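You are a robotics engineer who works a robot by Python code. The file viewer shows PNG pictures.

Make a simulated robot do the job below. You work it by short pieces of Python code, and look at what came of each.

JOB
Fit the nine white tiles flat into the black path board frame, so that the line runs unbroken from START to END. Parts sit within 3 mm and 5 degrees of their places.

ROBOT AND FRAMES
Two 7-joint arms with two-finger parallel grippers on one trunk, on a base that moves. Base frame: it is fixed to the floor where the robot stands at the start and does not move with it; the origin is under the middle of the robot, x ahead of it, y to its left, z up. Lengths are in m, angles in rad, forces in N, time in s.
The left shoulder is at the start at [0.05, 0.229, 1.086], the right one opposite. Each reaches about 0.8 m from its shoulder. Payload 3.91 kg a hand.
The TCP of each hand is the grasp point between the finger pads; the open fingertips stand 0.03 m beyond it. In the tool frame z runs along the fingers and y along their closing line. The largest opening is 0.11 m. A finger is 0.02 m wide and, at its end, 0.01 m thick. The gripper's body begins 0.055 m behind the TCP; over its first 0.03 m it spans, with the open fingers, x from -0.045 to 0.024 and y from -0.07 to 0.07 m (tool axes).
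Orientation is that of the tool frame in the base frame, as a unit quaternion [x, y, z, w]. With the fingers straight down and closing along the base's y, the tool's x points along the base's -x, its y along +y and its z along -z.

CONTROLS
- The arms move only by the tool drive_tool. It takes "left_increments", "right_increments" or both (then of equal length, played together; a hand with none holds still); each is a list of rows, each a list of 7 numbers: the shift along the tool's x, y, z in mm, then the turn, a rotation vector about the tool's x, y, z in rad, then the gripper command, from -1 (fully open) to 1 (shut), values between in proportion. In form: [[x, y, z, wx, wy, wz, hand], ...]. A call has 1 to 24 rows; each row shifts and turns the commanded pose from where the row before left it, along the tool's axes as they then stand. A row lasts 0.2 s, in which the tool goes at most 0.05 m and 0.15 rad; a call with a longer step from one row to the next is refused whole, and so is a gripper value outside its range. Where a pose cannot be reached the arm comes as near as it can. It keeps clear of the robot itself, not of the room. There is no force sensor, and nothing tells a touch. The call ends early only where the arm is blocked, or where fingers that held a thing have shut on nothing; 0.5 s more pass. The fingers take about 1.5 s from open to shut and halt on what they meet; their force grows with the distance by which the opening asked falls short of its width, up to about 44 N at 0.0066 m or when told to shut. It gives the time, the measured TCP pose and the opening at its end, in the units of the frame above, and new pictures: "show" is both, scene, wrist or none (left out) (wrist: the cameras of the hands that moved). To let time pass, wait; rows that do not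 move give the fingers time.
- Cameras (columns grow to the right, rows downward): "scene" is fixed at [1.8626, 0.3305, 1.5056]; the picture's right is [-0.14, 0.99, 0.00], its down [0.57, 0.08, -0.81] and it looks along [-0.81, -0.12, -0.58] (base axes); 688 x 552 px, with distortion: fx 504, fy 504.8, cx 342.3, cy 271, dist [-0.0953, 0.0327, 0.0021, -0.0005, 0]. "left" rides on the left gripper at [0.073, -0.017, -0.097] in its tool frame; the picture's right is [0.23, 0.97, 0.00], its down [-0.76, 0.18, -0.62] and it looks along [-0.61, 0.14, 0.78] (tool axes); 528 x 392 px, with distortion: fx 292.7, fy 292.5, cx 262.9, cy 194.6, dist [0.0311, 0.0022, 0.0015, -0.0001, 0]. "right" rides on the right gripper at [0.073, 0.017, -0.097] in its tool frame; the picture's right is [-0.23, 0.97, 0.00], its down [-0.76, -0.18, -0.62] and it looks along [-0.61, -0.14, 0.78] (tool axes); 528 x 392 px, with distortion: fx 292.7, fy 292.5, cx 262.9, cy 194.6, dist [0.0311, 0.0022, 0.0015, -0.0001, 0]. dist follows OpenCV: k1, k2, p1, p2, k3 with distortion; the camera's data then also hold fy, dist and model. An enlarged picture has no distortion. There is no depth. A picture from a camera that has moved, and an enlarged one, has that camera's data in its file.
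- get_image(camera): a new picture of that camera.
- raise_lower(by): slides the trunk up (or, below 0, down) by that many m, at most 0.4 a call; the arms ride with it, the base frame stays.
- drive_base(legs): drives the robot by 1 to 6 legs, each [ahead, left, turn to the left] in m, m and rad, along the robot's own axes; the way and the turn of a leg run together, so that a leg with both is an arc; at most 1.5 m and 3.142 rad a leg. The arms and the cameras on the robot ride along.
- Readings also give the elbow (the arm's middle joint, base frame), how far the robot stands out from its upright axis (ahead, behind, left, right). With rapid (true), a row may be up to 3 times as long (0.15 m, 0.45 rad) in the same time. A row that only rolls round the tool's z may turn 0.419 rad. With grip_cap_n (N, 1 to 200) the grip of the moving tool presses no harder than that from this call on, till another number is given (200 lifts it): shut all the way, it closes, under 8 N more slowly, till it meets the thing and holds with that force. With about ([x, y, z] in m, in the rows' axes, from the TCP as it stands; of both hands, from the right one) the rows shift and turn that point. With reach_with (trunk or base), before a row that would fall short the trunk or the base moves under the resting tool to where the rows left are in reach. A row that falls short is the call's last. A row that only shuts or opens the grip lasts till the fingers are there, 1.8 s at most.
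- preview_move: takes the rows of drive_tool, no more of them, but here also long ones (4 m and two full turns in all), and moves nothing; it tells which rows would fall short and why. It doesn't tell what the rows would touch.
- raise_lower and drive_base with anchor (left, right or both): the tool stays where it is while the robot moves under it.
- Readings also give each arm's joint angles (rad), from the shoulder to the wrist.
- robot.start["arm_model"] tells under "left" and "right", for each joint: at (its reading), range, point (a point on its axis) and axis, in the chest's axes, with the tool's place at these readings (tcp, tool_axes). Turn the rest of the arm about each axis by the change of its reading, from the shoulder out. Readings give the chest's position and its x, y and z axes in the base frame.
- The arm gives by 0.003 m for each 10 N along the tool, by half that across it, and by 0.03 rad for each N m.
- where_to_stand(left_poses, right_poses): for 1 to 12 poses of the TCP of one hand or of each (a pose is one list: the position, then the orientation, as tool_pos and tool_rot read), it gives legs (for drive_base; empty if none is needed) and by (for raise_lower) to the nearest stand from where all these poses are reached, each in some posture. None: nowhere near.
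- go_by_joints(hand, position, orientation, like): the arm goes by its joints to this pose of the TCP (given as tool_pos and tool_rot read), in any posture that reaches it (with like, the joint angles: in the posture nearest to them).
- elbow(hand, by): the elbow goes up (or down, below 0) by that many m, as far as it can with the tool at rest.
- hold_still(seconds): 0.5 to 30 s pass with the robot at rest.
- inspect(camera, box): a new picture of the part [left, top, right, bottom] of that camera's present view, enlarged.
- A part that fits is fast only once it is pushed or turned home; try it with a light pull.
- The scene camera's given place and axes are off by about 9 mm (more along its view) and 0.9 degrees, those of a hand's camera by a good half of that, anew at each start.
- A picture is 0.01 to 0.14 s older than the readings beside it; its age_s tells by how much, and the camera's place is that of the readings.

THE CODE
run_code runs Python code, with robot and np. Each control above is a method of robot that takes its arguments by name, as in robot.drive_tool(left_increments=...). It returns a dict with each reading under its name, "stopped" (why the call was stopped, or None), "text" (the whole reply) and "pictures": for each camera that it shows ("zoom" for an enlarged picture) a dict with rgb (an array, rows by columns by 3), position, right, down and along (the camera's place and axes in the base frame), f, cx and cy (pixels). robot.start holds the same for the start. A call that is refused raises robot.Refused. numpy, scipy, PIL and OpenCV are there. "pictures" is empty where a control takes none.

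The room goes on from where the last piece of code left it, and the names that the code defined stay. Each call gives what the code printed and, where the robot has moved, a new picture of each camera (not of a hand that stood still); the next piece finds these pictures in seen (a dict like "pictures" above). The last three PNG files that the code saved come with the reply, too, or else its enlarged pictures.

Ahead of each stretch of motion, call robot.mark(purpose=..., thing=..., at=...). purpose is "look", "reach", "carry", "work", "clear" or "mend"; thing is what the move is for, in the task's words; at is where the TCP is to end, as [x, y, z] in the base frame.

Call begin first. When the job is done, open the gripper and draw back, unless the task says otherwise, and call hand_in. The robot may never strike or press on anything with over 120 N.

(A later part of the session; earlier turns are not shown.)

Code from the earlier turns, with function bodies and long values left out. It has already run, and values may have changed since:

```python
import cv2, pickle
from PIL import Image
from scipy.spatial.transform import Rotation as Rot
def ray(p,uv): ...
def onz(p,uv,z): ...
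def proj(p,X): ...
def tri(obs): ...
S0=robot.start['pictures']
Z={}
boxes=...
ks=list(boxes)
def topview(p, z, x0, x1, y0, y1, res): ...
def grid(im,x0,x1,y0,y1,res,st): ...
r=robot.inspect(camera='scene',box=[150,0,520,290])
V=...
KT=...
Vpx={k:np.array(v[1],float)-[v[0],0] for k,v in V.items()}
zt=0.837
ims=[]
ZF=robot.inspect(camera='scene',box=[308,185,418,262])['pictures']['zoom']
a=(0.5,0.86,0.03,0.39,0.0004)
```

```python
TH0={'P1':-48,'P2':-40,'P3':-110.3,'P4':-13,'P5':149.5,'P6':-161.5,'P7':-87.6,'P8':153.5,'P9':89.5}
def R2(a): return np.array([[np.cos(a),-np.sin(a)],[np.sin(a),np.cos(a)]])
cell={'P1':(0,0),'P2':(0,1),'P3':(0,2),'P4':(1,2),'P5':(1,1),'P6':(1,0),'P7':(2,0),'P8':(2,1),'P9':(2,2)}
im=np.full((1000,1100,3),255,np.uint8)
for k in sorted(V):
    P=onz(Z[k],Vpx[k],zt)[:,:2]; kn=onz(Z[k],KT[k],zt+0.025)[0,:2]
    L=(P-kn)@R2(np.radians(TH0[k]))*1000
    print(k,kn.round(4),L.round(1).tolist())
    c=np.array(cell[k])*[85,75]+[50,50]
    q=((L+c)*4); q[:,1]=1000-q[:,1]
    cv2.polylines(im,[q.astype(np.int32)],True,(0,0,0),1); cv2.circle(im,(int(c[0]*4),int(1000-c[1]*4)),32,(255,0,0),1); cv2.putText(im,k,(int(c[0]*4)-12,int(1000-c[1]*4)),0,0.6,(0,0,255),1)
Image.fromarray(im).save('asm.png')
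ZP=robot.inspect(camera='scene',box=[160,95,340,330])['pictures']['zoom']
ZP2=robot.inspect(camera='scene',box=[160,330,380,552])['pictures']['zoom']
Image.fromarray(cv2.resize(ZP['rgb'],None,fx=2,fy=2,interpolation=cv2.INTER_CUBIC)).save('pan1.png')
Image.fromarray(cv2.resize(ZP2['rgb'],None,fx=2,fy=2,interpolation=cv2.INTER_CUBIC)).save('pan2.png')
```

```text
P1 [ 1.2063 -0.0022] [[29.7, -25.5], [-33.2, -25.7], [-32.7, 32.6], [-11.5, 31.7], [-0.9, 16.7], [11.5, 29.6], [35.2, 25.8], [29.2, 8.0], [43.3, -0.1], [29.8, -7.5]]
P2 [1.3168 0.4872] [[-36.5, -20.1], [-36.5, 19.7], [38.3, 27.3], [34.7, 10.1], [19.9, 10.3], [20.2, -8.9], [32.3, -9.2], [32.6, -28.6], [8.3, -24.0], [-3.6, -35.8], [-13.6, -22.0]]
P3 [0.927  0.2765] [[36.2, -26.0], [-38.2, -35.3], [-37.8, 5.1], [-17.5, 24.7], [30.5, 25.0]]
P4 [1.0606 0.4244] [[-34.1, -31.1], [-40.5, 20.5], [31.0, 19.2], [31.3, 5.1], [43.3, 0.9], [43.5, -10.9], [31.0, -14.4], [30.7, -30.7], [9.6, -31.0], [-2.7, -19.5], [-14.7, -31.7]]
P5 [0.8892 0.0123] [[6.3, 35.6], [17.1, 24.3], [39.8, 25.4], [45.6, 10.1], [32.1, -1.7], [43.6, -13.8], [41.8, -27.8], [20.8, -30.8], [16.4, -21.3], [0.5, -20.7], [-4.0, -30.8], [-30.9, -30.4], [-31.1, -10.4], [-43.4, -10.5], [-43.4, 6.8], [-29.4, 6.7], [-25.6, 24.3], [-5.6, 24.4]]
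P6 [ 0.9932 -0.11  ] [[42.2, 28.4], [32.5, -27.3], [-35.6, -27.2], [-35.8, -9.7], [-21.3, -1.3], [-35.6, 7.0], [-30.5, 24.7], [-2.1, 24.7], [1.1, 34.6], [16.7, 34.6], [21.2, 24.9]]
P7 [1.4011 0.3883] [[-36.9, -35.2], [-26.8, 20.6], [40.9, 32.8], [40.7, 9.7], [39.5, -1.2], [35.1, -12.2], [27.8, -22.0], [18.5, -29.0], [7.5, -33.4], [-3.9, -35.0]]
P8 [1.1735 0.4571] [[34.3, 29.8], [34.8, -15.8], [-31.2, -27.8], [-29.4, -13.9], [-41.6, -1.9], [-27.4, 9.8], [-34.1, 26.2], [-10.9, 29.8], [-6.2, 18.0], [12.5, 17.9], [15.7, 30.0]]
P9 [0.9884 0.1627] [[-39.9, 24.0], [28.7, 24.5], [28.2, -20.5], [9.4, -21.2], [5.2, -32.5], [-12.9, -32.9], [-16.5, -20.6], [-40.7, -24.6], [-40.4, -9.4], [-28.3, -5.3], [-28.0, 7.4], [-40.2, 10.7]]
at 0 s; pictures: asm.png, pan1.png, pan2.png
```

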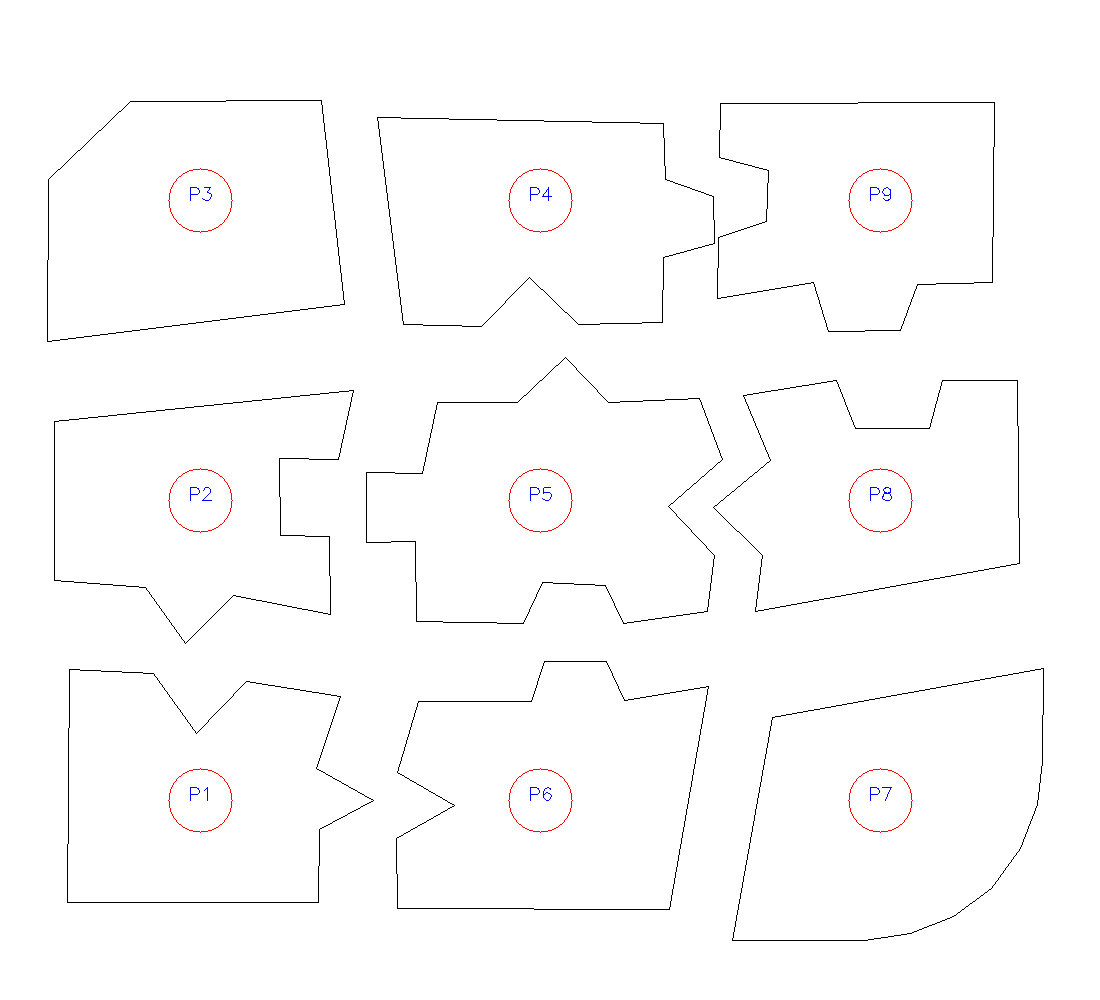

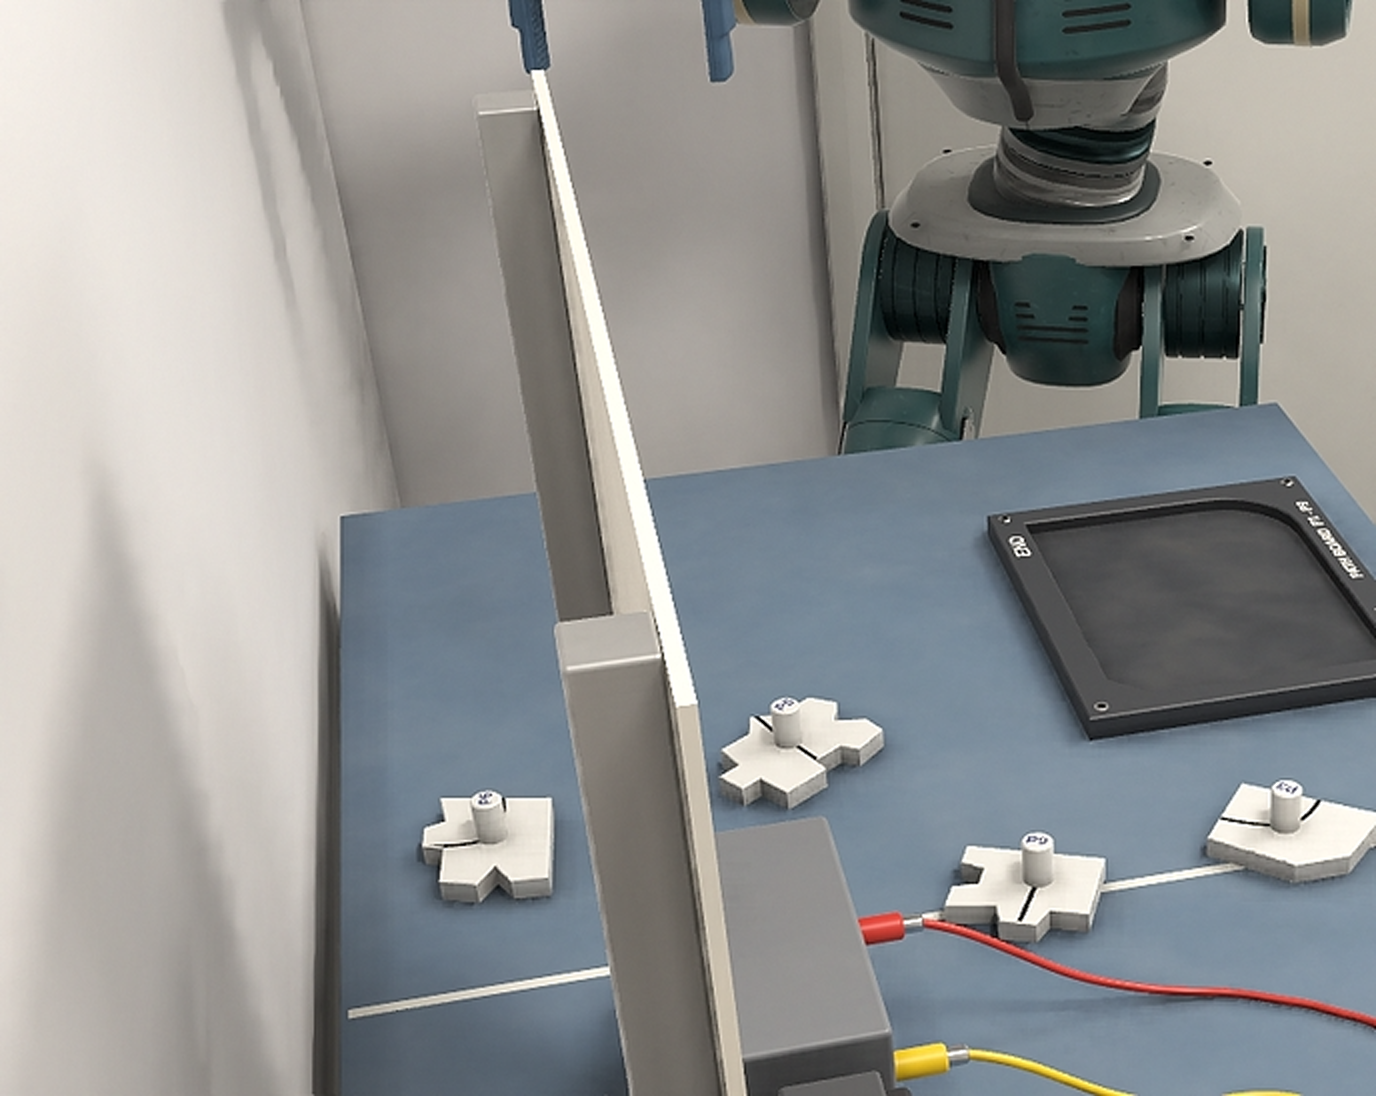

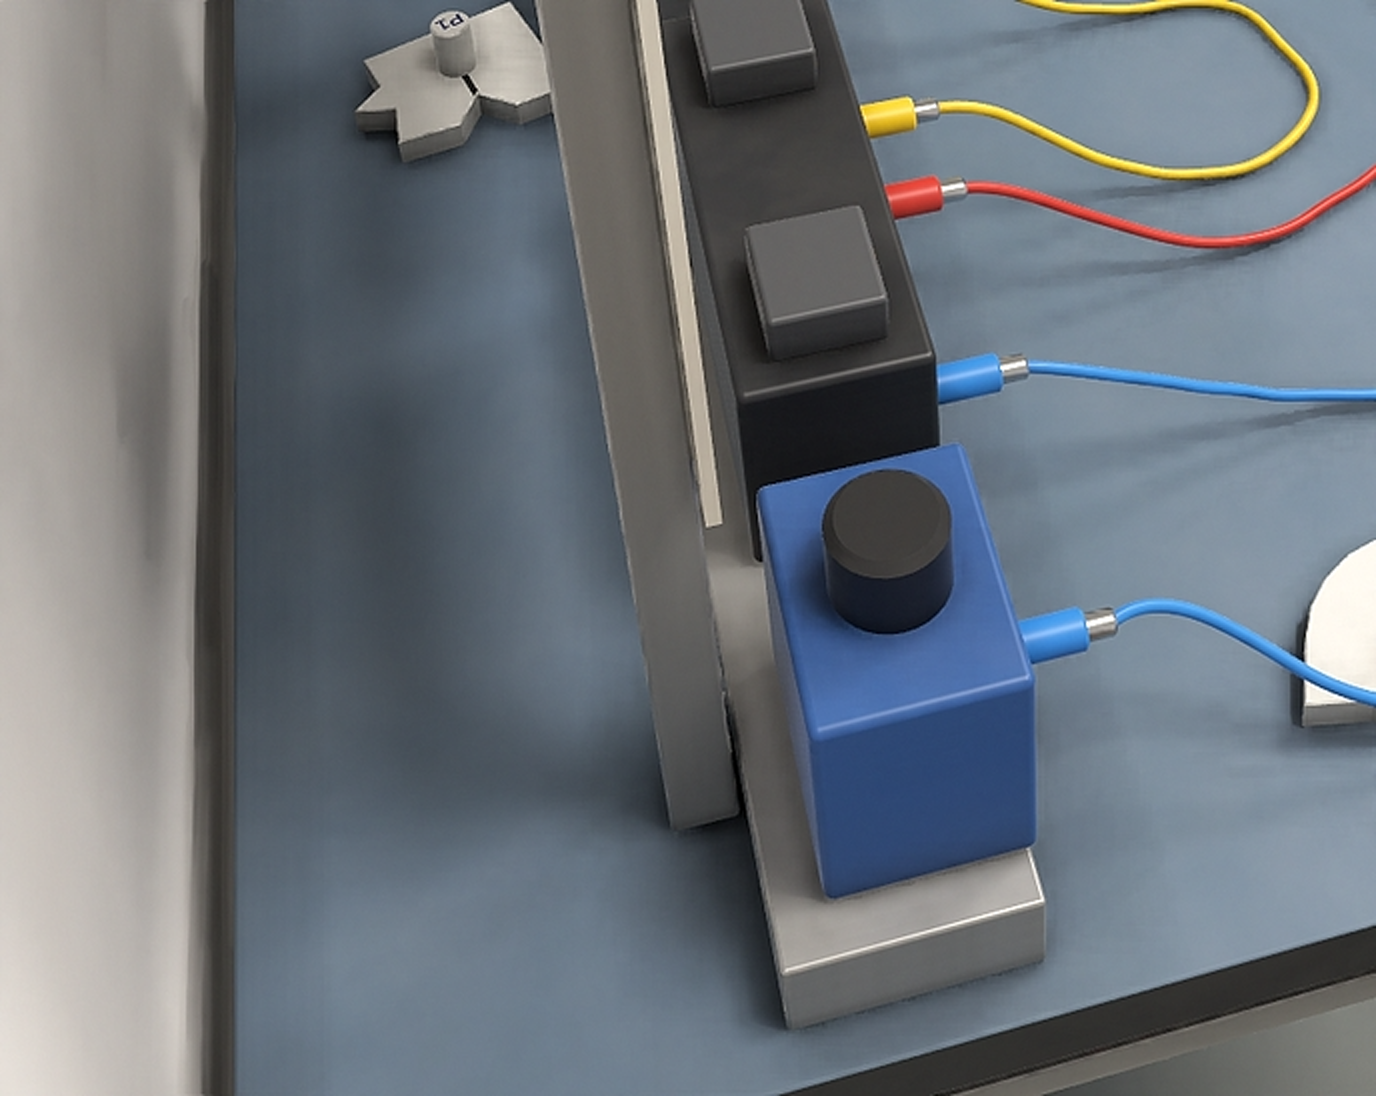

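```python
zT=0.825
A=onz(ZP,(1277/2,403/2),zT)[0]; B=onz(ZP,(341/2,517/2),zT)[0]; B2=onz(ZP2,(234/2,1090/2),zT)[0]
C=onz(S0['scene'],(598.5,463),zT)[0]
print(A,B,B2,C)
for a,b in((A,C),(B,B2),(B,A)):
    d=b-a; print(np.degrees(np.arctan2(d[1],d[0])),np.linalg.norm(d))
ang=np.radians(24.0)
def toT(P):
    P=np.atleast_2d(np.array(P,float)).copy(); P[:,:2]=(P[:,:2]-A[:2])@R2(ang); return P
def frT(P):
    P=np.atleast_2d(np.array(P,float)).copy(); P[:,:2]=P[:,:2]@R2(ang).T+A[:2]; return P
def onplane(p,uv,axis,val):
    v=ray(p,uv); o=toT(p['position'])[0]; v[:,:2]=v[:,:2]@R2(ang); t=(val-o[axis])/v[:,axis]; return o+v*t[:,None]
print('cam',toT(ZP['position']))
print('B',toT([B,B2,C]))
pb=toT(onz(ZP2,[(672/2,830/2),(738/2,815/2)],zT)); print('post base',pb)
print('rail',toT(onz(ZP2,[(790/2,1028/2),(1045/2,958/2)],zT)))
u0=pb[:,0].mean()
pt=onplane(ZP,[(567/2,667/2),(660/2,657/2)],0,u0); print('post top',pt)
h=pt[:,2].mean()
print('posts top',onplane(ZP,[(557/2,622/2),(477/2,112/2),(476/2,94/2),(535/2,90/2)],2,h))
print('panel top',onplane(ZP,[(678/2,708/2),(697/2,706/2),(531/2,70/2),(546/2,70/2)],2,h))
print('panel top',onplane(ZP,[(678/2,708/2),(697/2,706/2),(531/2,70/2),(546/2,70/2)],2,h+0.005))
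print('panel bottom',onplane(ZP2,[(706/2,527/2),(722/2,525/2)],0,u0+0.015))
print('box',onplane(ZP,[(826/2,818/2),(890/2,1035/2)],1,-0.39))
print('black box',onplane(ZP2,[(935/2,355/2)],1,-0.39))
print('blue box',onplane(ZP2,[(1034/2,680/2),(960/2,445/2)],1,-0.39))
for k in sorted(V): print(k,toT(onz(Z[k],KT[k],zt+0.025)).round(3), TH0[k]-24)
print('frame',toT(onz(ZF,np.array([(68,302),(905,194),(1305,712),(347,855)])/2,0.842)))
print('robot',toT([0,0,0]))
print('other table legs',toT(onz(S0['scene'],[(564,291),(510,239)],0)))
print('wall/floor',toT(onz(S0['scene'],[(447,245),(505,237),(680,211)],0)))
r=robot.inspect(camera='scene',box=[420,130,688,330])
Image.fromarray(r['pictures']['zoom']['rgb']).save('a.png')
r=robot.inspect(camera='scene',box=[320,380,500,510]);ZC=r['pictures']['zoom']
Image.fromarray(cv2.resize(ZC['rgb'],None,fx=2,fy=2,interpolation=cv2.INTER_CUBIC)).save('b.png')
```

```text
[0.41124211 0.22672865 0.825     ] [ 0.66115472 -0.3383713   0.825     ] [1.58495791 0.06735496 0.825     ] [1.36632779 0.66001424 0.825     ]
24.40196584533793 1.0487731224671528
23.710659818231637 1.0089728174213874
113.85716897910203 0.6178950307987003
cam [[ 1.36808902 -0.49552059  1.5056    ]]
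B [[-0.00154033 -0.61789311  0.825     ]
 [ 1.00741962 -0.62298834  0.825     ]
 [ 1.04874731  0.00735774  0.825     ]]
post base [[ 0.96604519 -0.49732965  0.825     ]
 [ 0.96671008 -0.47765014  0.825     ]]
rail [[ 1.03205993 -0.47428459  0.825     ]
 [ 1.03251494 -0.40087003  0.825     ]]
post top [[ 0.96637764 -0.49578082  1.26779289]
 [ 0.96637764 -0.47768831  1.26711437]]
posts top [[ 0.94757213 -0.49631221  1.26745363]
 [ 0.62040292 -0.49582673  1.26745363]
 [ 0.60232563 -0.49523642  1.26745363]
 [ 0.60336453 -0.47672885  1.26745363]]
panel top [[ 0.98675455 -0.47651933  1.26745363]
 [ 0.98702433 -0.47292283  1.26745363]
 [ 0.58209457 -0.47654134  1.26745363]
 [ 0.58342927 -0.47178285  1.26745363]]
panel top [[ 0.99476085 -0.47691827  1.27245363]
 [ 0.99502497 -0.47339728  1.27245363]
 [ 0.59859691 -0.47693982  1.27245363]
 [ 0.59990358 -0.47228124  1.27245363]]
panel bottom [[ 0.98137764 -0.4765685   0.98331893]
 [ 0.98137764 -0.47250211  0.98262799]]
box [[ 0.48026703 -0.39        0.87922868]
 [ 0.63554646 -0.39        0.87384488]]
black box [[ 0.86041486 -0.39        0.88109852]]
blue box [[ 0.98204619 -0.39        0.88050675]
 [ 0.89382451 -0.39        0.87653733]]
P1 [[ 0.633 -0.532  0.862]] -72
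P2 [[ 0.933 -0.13   0.862]] -64
P3 [[ 0.491 -0.164  0.862]] -134.3
P4 [[ 0.674 -0.084  0.862]] -37
P5 [[ 0.349 -0.39   0.862]] 125.5
P6 [[ 0.395 -0.544  0.862]] -185.5
P7 [[ 0.97  -0.255  0.862]] -111.6
P8 [[ 0.79  -0.1    0.862]] 129.5
P9 [[ 0.501 -0.293  0.862]] 65.5
frame [[ 0.13723649 -0.23434343  0.842     ]
 [ 0.13782842 -0.0358818   0.842     ]
 [ 0.37582906 -0.03350984  0.842     ]
 [ 0.37491749 -0.23342709  0.842     ]]
robot [[-0.46790721 -0.03985969  0.        ]]
other table legs [[-0.20578628  1.08923521  0.        ]
 [-0.7110311   1.08453317  0.        ]]
wall/floor [[-0.74867465  0.70471921  0.        ]
 [-0.73805671  1.06779149  0.        ]
 [-0.72452304  2.3749422   0.        ]]
at 0 s; pictures: a.png, b.png
```

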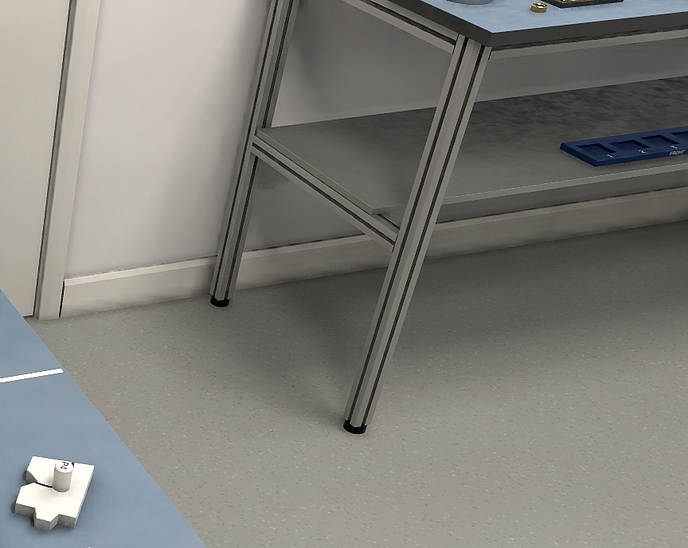

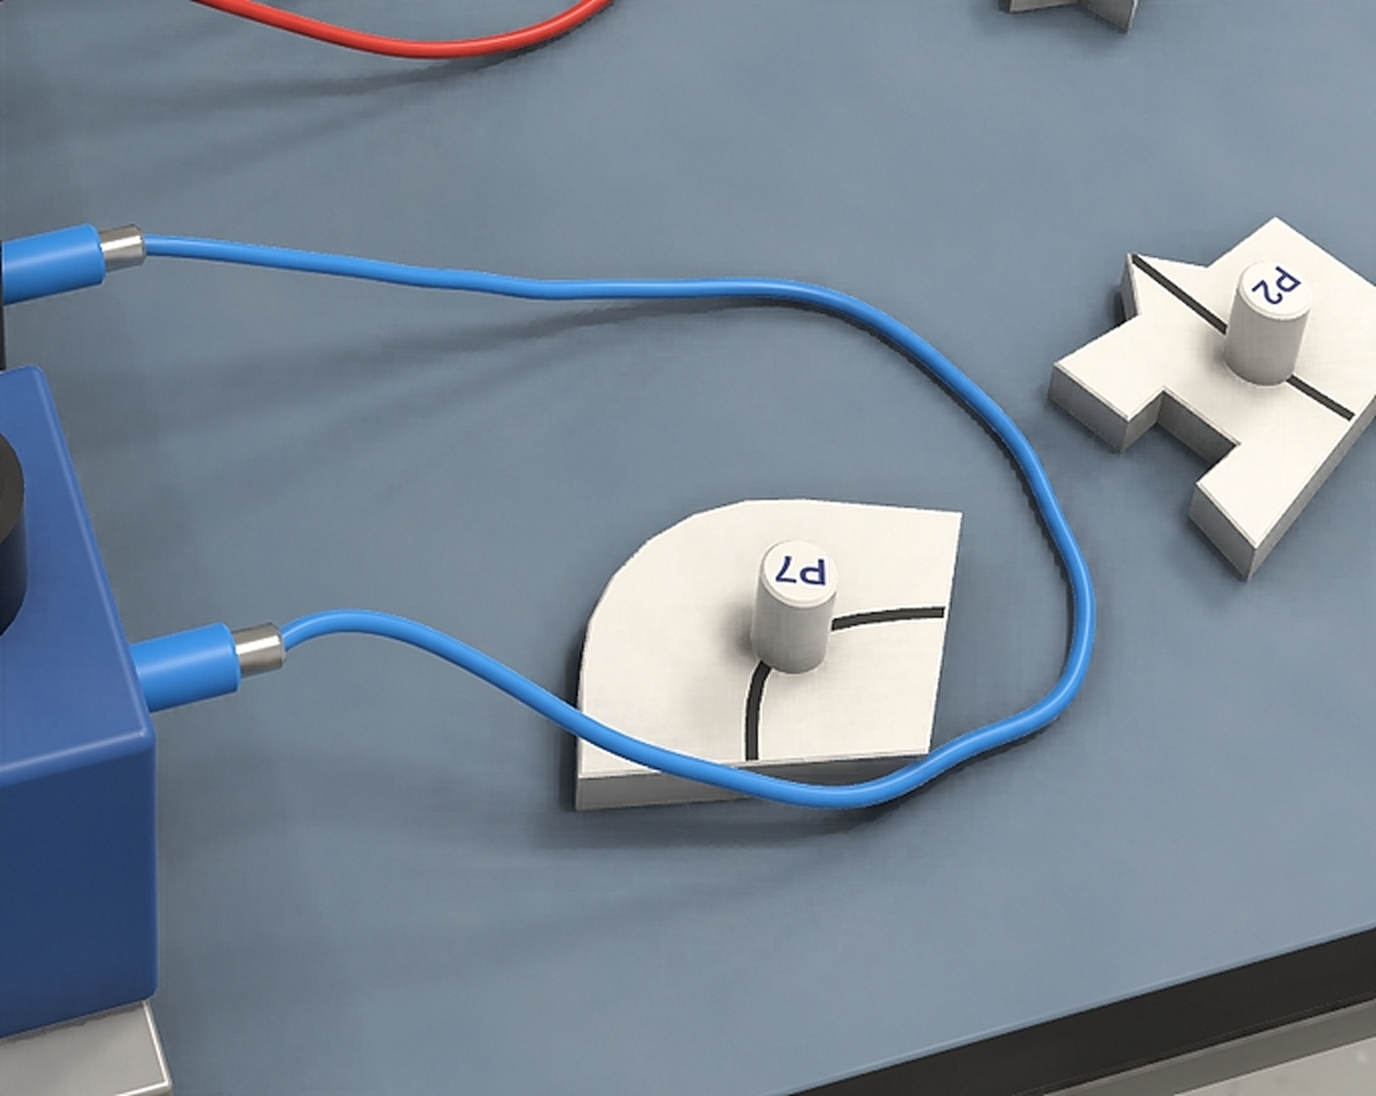

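```python
import time
def mosaic(cam,box,zoom=6,base=None):
    W,H=(688,552) if cam=='scene' else (528,392)
    w,h=W/zoom,H/zoom
    nx=max(1,int(np.ceil((box[2]-box[0]-w)/(w*0.85)))+1); ny=max(1,int(np.ceil((box[3]-box[1]-h)/(h*0.85)))+1)
    xs=np.linspace(box[0],box[2]-w,nx) if nx>1 else [(box[0]+box[2]-w)/2]
    ys=np.linspace(box[1],box[3]-h,ny) if ny>1 else [(box[1]+box[3]-h)/2]
    ps=[]
    for y in ys:
        for x in xs:
            x=float(np.clip(x,0,W-w));y=float(np.clip(y,0,H-h))
            ps.append(robot.inspect(camera=cam,box=[int(round(x)),int(round(y)),int(round(x+w)),int(round(y+h))])['pictures']['zoom'])
    f=float(np.median([p['f'] for p in ps]))
    x0=min(-p['cx']/p['f'] for p in ps);x1=max((p['rgb'].shape[1]-p['cx'])/p['f'] for p in ps)
    y0=min(-p['cy']/p['f'] for p in ps);y1=max((p['rgb'].shape[0]-p['cy'])/p['f'] for p in ps)
    cx,cy=-x0*f,-y0*f; Wm,Hm=int((x1-x0)*f),int((y1-y0)*f)
    acc=np.zeros((Hm,Wm,3),np.float32);wt=np.zeros((Hm,Wm),np.float32)
    for p in ps:
        s=f/p['f'];M=np.array([[s,0,cx-s*p['cx']],[0,s,cy-s*p['cy']]])
        hh,ww=p['rgb'].shape[:2]
        m=np.outer(np.clip(np.minimum(np.arange(hh),np.arange(hh)[::-1])-1,0,30),np.clip(np.minimum(np.arange(ww),np.arange(ww)[::-1])-1,0,30)).astype(np.float32)
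        mw=cv2.warpAffine(m,M,(Wm,Hm)); acc+=cv2.warpAffine(p['rgb'].astype(np.float32),M,(Wm,Hm),flags=cv2.INTER_CUBIC)*mw[...,None]; wt+=mw
    out={k:ps[0][k] for k in('position','right','down','along')}
    out.update(f=f,cx=cx,cy=cy,rgb=np.clip(acc/np.maximum(wt,1e-6)[...,None],0,255).astype(np.uint8),cam=cam)
    return out
t=time.time()
MS=mosaic('scene',[130,0,688,552],5)
print(time.time()-t,MS['rgb'].shape,MS['f'],MS['cx'],MS['cy'])
Image.fromarray(MS['rgb']).save('ms.jpg',quality=95)
Image.fromarray(cv2.resize(MS['rgb'],None,fx=.5,fy=.5,interpolation=cv2.INTER_AREA)).save('ms_half.png')
pickle.dump(dict(MS=MS,Z=Z,ZF=ZF,S0=S0),open('init.pkl','wb'))
print('room corner',onplane(ZP,[(300/2,0),(400/2,505/2)],0,-0.745))
def Rtool(yaw,tilt=0):
    # yaw: base heading of tool -x (0 = start orientation); tilt: fingers lean toward that heading
    return Rot.from_euler('z',yaw)*Rot.from_euler('y',-tilt)*Rot.from_quat([0,1,0,0])
for k in ['P3','P5','P6','P1','P7']:
    p=onz(Z[k],KT[k],0.862)[0]; p[2]=0.87
    for h in('right','left'):
        r=robot.where_to_stand(**{h+'_poses':[list(p)+list(Rtool(0).as_quat())]})
        print(k,h,r['text'])
```

```text
26.75131058692932 (2761, 2791, 3) 2375.2 1054.1757217391303 1362.5005106154258
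room corner [[-0.745      -0.62622446  0.9399223 ]
 [-0.745      -0.62817566  0.46059052]]
P3 right legs: [[0.45, 0.525, 0.0]]
by: 0.0
P3 left legs: [[0.525, 0.525, 0.0], [0.0, 0.0, -0.524]]
by: 0.0
P5 right legs: [[0.45, 0.525, 0.0]]
by: 0.0
P5 left legs: [[0.225, -0.15, 0.0], [0.0, 0.0, -0.524]]
by: 0.0
P6 right legs: [[0.6, 0.525, 0.0], [0.0, 0.0, 0.262]]
by: -0.1
P6 left legs: [[0.225, -0.15, 0.0], [0.0, 0.0, -1.047]]
by: 0.0
P1 right legs: [[0.9, 0.675, 0.0]]
by: 0.0
P1 left legs: None
by: None
P7 right legs: [[0.9, 0.675, 0.0]]
by: 0.0
P7 left legs: [[0.825, 0.6, 0.0], [0.0, 0.0, -1.047]]
by: 0.0
at 0 s; pictures: scene, ms_half.png
```

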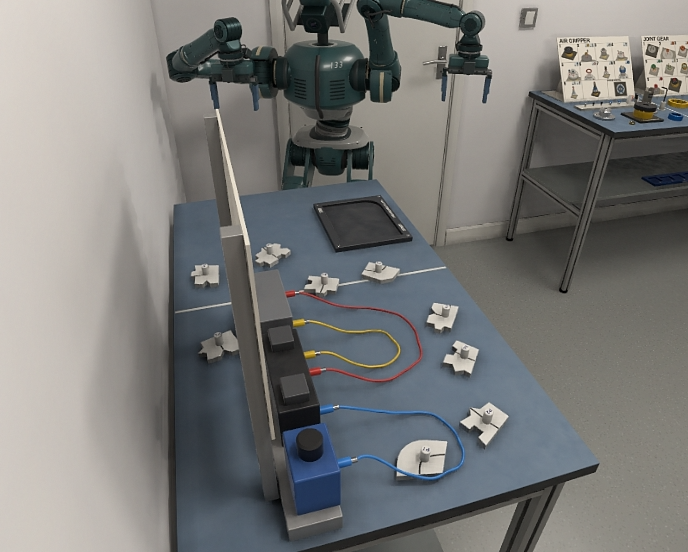

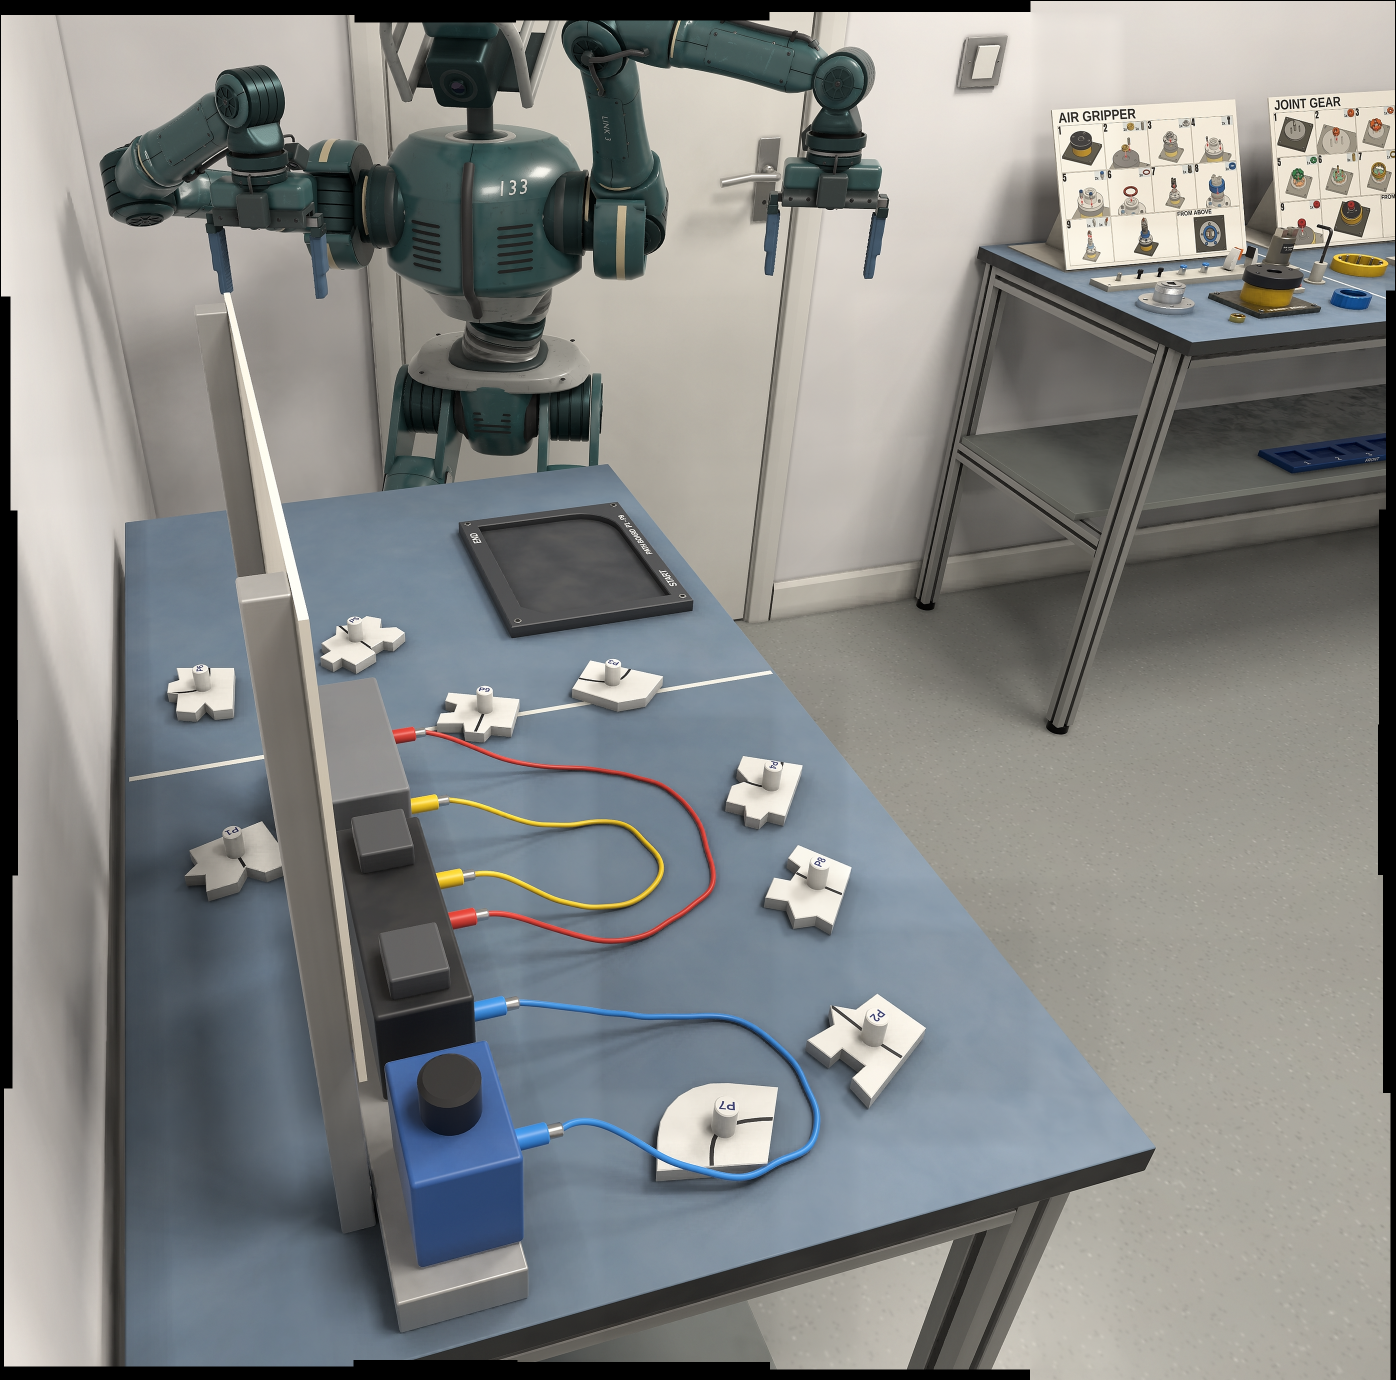

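```python
from scipy import ndimage as ndi
from scipy.optimize import least_squares
def prof(img,pts,nrm,ts,tang=None,hw=2):
    # img float HxWxC ; returns N x T x C
    acc=0
    for s in (np.arange(-hw,hw+1) if tang is not None else [0]):
        q=pts[:,None,:]+nrm[:,None,:]*ts[None,:,None]+(tang[:,None,:]*s if tang is not None else 0)
        acc=acc+cv2.remap(img,q[...,0].astype(np.float32),q[...,1].astype(np.float32),cv2.INTER_LINEAR).astype(np.float32)
    return acc/(2*hw+1 if tang is not None else 1)
def fitline(p,a,b,w=8,n=60):
    a=np.array(a,float);b=np.array(b,float)
    for ww in (w,3):
        t=(b-a)/np.linalg.norm(b-a);nr=np.array([-t[1],t[0]])
        s=np.linspace(0,1,n);pts=a+(b-a)*s[:,None];ts=np.arange(-ww-2,ww+2.01,0.25)
        pr=prof(p['rgb'],pts,np.tile(nr,(n,1)),ts,np.tile(t,(n,1)))
        g=np.linalg.norm(ndi.gaussian_filter1d(pr,4,axis=1,order=1),axis=2);g[:,:8]=0;g[:,-8:]=0
        o=ts[g.argmax(1)]
        r=least_squares(lambda c:c[0]+c[1]*s-o,[np.median(o),0],loss='cauchy',f_scale=0.4)
        a,b=a+nr*r.x[0],b+nr*(r.x[0]+r.x[1])
    return a,b,np.median(abs(r.fun))
Ls={'front':(0,(615,472),(1145,1137)),'back':(0,(125.5,530),(125.5,1350)),'near':(1,(135,521),(600,465)),'far':(1,(430,1355),(1145,1152)),
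'tape':(1,(135,779.5),(768,675)),'postL':(2,(241,605),(340,1220)),'panelR':(2,(309,625),(366,1070)),'corner':(2,(61,25),(155,510)),
'door':(2,(848,25),(772,610)),'base':(1,(780,584),(915,563)),'leg':(2,(1187,365),(1067,715)),'frL':(0,(461,524),(511,623)),'frB':(1,(516,635.5),(689,610))}
LF={}
for k,(ax,a,b) in Ls.items():
    a,b,e=fitline(MS,np.array(a)*2+.5,np.array(b)*2+.5,5); LF[k]=(ax,a,b); print(k,a.round(1),b.round(1),round(e,2))
def resL(x,keys):
    Rc=Rot.from_rotvec([x[0],x[1],0]).as_matrix(); D=Rot.from_euler('z',x[2]).as_matrix()
    out=[]
    for k in keys:
        ax,a,b=LF[k]; v=ray(MS,[a,b])@Rc.T; m=v.mean(0); n=np.cross(m,D[:,ax]); n/=np.linalg.norm(n)
        out.append((v[1]-v[0])@n*MS['f'])
    return np.array(out)
r=least_squares(resL,[0,0,ang],args=(list(LF),),loss='cauchy',f_scale=0.5)
print(np.degrees(r.x),dict(zip(LF,r.fun.round(2))))
xL=r.x
def crop(p,c,w,h=None,s=1):
    h=h or w
    M=np.array([[s,0,-s*(c[0]-w/2)],[0,s,-s*(c[1]-h/2)]],float)
    return cv2.warpAffine(p['rgb'],M,(int(w*s),int(h*s)),flags=cv2.INTER_CUBIC)
Image.fromarray(np.hstack([crop(MS,(540,450),320,360,3),crop(MS,(1660,420),320,360,3)])).save('a.png')
```

```text
front [1229.7  945.1] [2293.8 2271.8] 0.18
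back [ 249.8 1060.5] [ 249.  2700.5] 0.29
near [ 270.5 1042.1] [1200.3  929.1] 0.01
far [ 860.1 2709.2] [2289.8 2302. ] 0.0
tape [ 270.7 1560.4] [1536.2 1348.5] 0.01
postL [ 477.4 1211.3] [ 679.8 2440.6] 0.04
panelR [ 619.5 1250.4] [ 732.  2140.6] 0.0
corner [115.3  51.9] [ 309.1 1020.8] 0.19
door [1692.4   50. ] [1538.3 1219.7] 0.14
base [1559.8 1164.2] [1830.1 1124. ] 0.0
leg [2365.6  727.5] [2132.8 1429.9] 0.83
frL [ 921.2 1049.2] [1021.4 1247.1] 0.02
frB [1033.  1274.8] [1378.7 1222.1] 0.0
[3.83236043e-02 1.86917596e-02 2.39083898e+01] {'front': np.float64(-18.29), 'back': np.float64(6.55), 'near': np.float64(-0.15), 'far': np.float64(-0.06), 'tape': np.float64(0.12), 'postL': np.float64(-0.01), 'panelR': np.float64(1.12), 'corner': np.float64(-1.6), 'door': np.float64(8.12), 'base': np.float64(0.2), 'leg': np.float64(-0.18), 'frL': np.float64(-2.18), 'frB': np.float64(0.03)}
at 0 s; pictures: a.png
```

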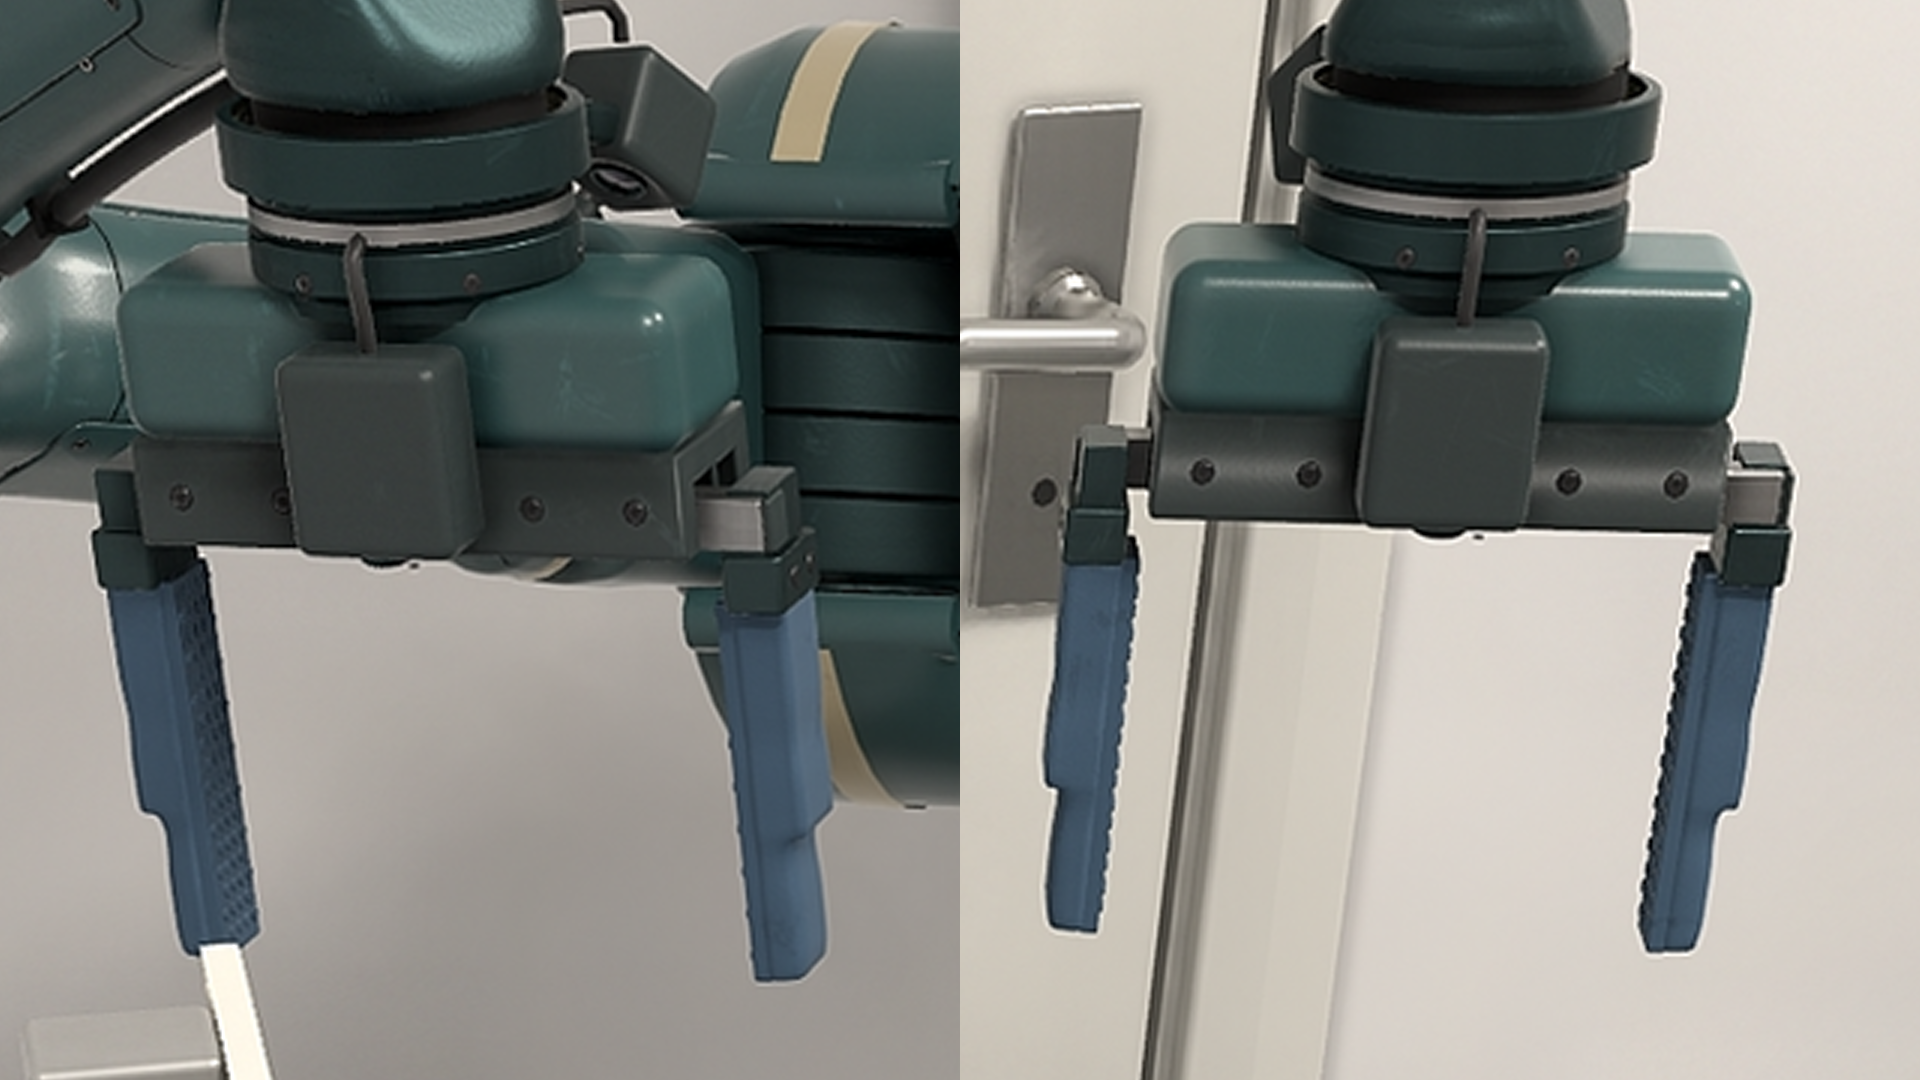

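```python
r=least_squares(resL,[0,0,ang],args=(list(LF),))
print(np.degrees(r.x),dict(zip(LF,r.fun.round(2).tolist())))
r=least_squares(resL,r.x,args=(list(LF),),loss='cauchy',f_scale=0.5)
print(np.degrees(r.x),dict(zip(LF,r.fun.round(2).tolist())))
xL=r.x
def uncrop(c,w,h,s,uv): return np.array(uv,float)/s+[c[0]-w/2,c[1]-h/2]
st=robot.start
def Tof(r,h): 
    T=np.eye(4);T[:3,:3]=Rot.from_quat(r[h+'_tool_rot']).as_matrix();T[:3,3]=r[h+'_tool_pos'];return T
def app(T,P): return np.atleast_2d(P)@T[:3,:3].T+T[:3,3]
FP=np.vstack([app(Tof(st,'right'),[[-0.0095,0.055,0.03],[0.0095,-0.055,0.03]]),app(Tof(st,'left'),[[-0.0095,-0.055,0.03],[-0.0095,0.055,0.03]])])
Fuv=np.vstack([uncrop((540,450),320,360,3,[(757,980),(259,933)]),uncrop((1660,420),320,360,3,[(137,931),(689,951)])])
def corr(p,rv,dp):
    Rc=Rot.from_rotvec(rv).as_matrix();q=dict(p)
    for k in('right','down','along'): q[k]=Rc@np.array(p[k])
    q['position']=np.array(p['position'])+dp;return q
f=lambda x:np.r_[(proj(corr(MS,[xL[0],xL[1],x[0]],x[1:]),FP)-Fuv).ravel()/1.5,x[1:]/0.008]
r=least_squares(f,np.zeros(4));print(np.degrees(r.x[0]),r.x[1:],r.fun.round(1))
SC=np.r_[xL[0],xL[1],r.x]
MR0=mosaic('right',[0,0,528,392],3); ML0=mosaic('left',[0,0,528,392],3)
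print(MR0['rgb'].shape)
Image.fromarray(MR0['rgb']).save('a.png');Image.fromarray(ML0['rgb']).save('b.png')
```

```text
[-0.23551403  0.69947471 23.92027449] {'front': -1.94, 'back': 1.68, 'near': -0.44, 'far': -0.08, 'tape': -0.18, 'postL': 0.88, 'panelR': 0.76, 'corner': -0.4, 'door': 1.3, 'base': 0.13, 'leg': -7.12, 'frL': -0.16, 'frB': -0.06}
[-0.3041081   0.78986519 23.90233874] {'front': -0.05, 'back': 0.16, 'near': -0.18, 'far': -0.21, 'tape': 0.04, 'postL': 0.11, 'panelR': 0.08, 'corner': -0.72, 'door': -0.26, 'base': 0.19, 'leg': -8.45, 'frL': 0.02, 'frB': 0.01}
-0.3387539516951319 [-0.00738266 -0.00481072  0.00376845] [-1.1 -0.1  1.  -0.2  1.1  0.2 -1.  -0.  -0.9 -0.6  0.5]
(1171, 1571, 3)
at 0 s; pictures: a.png, b.png
```

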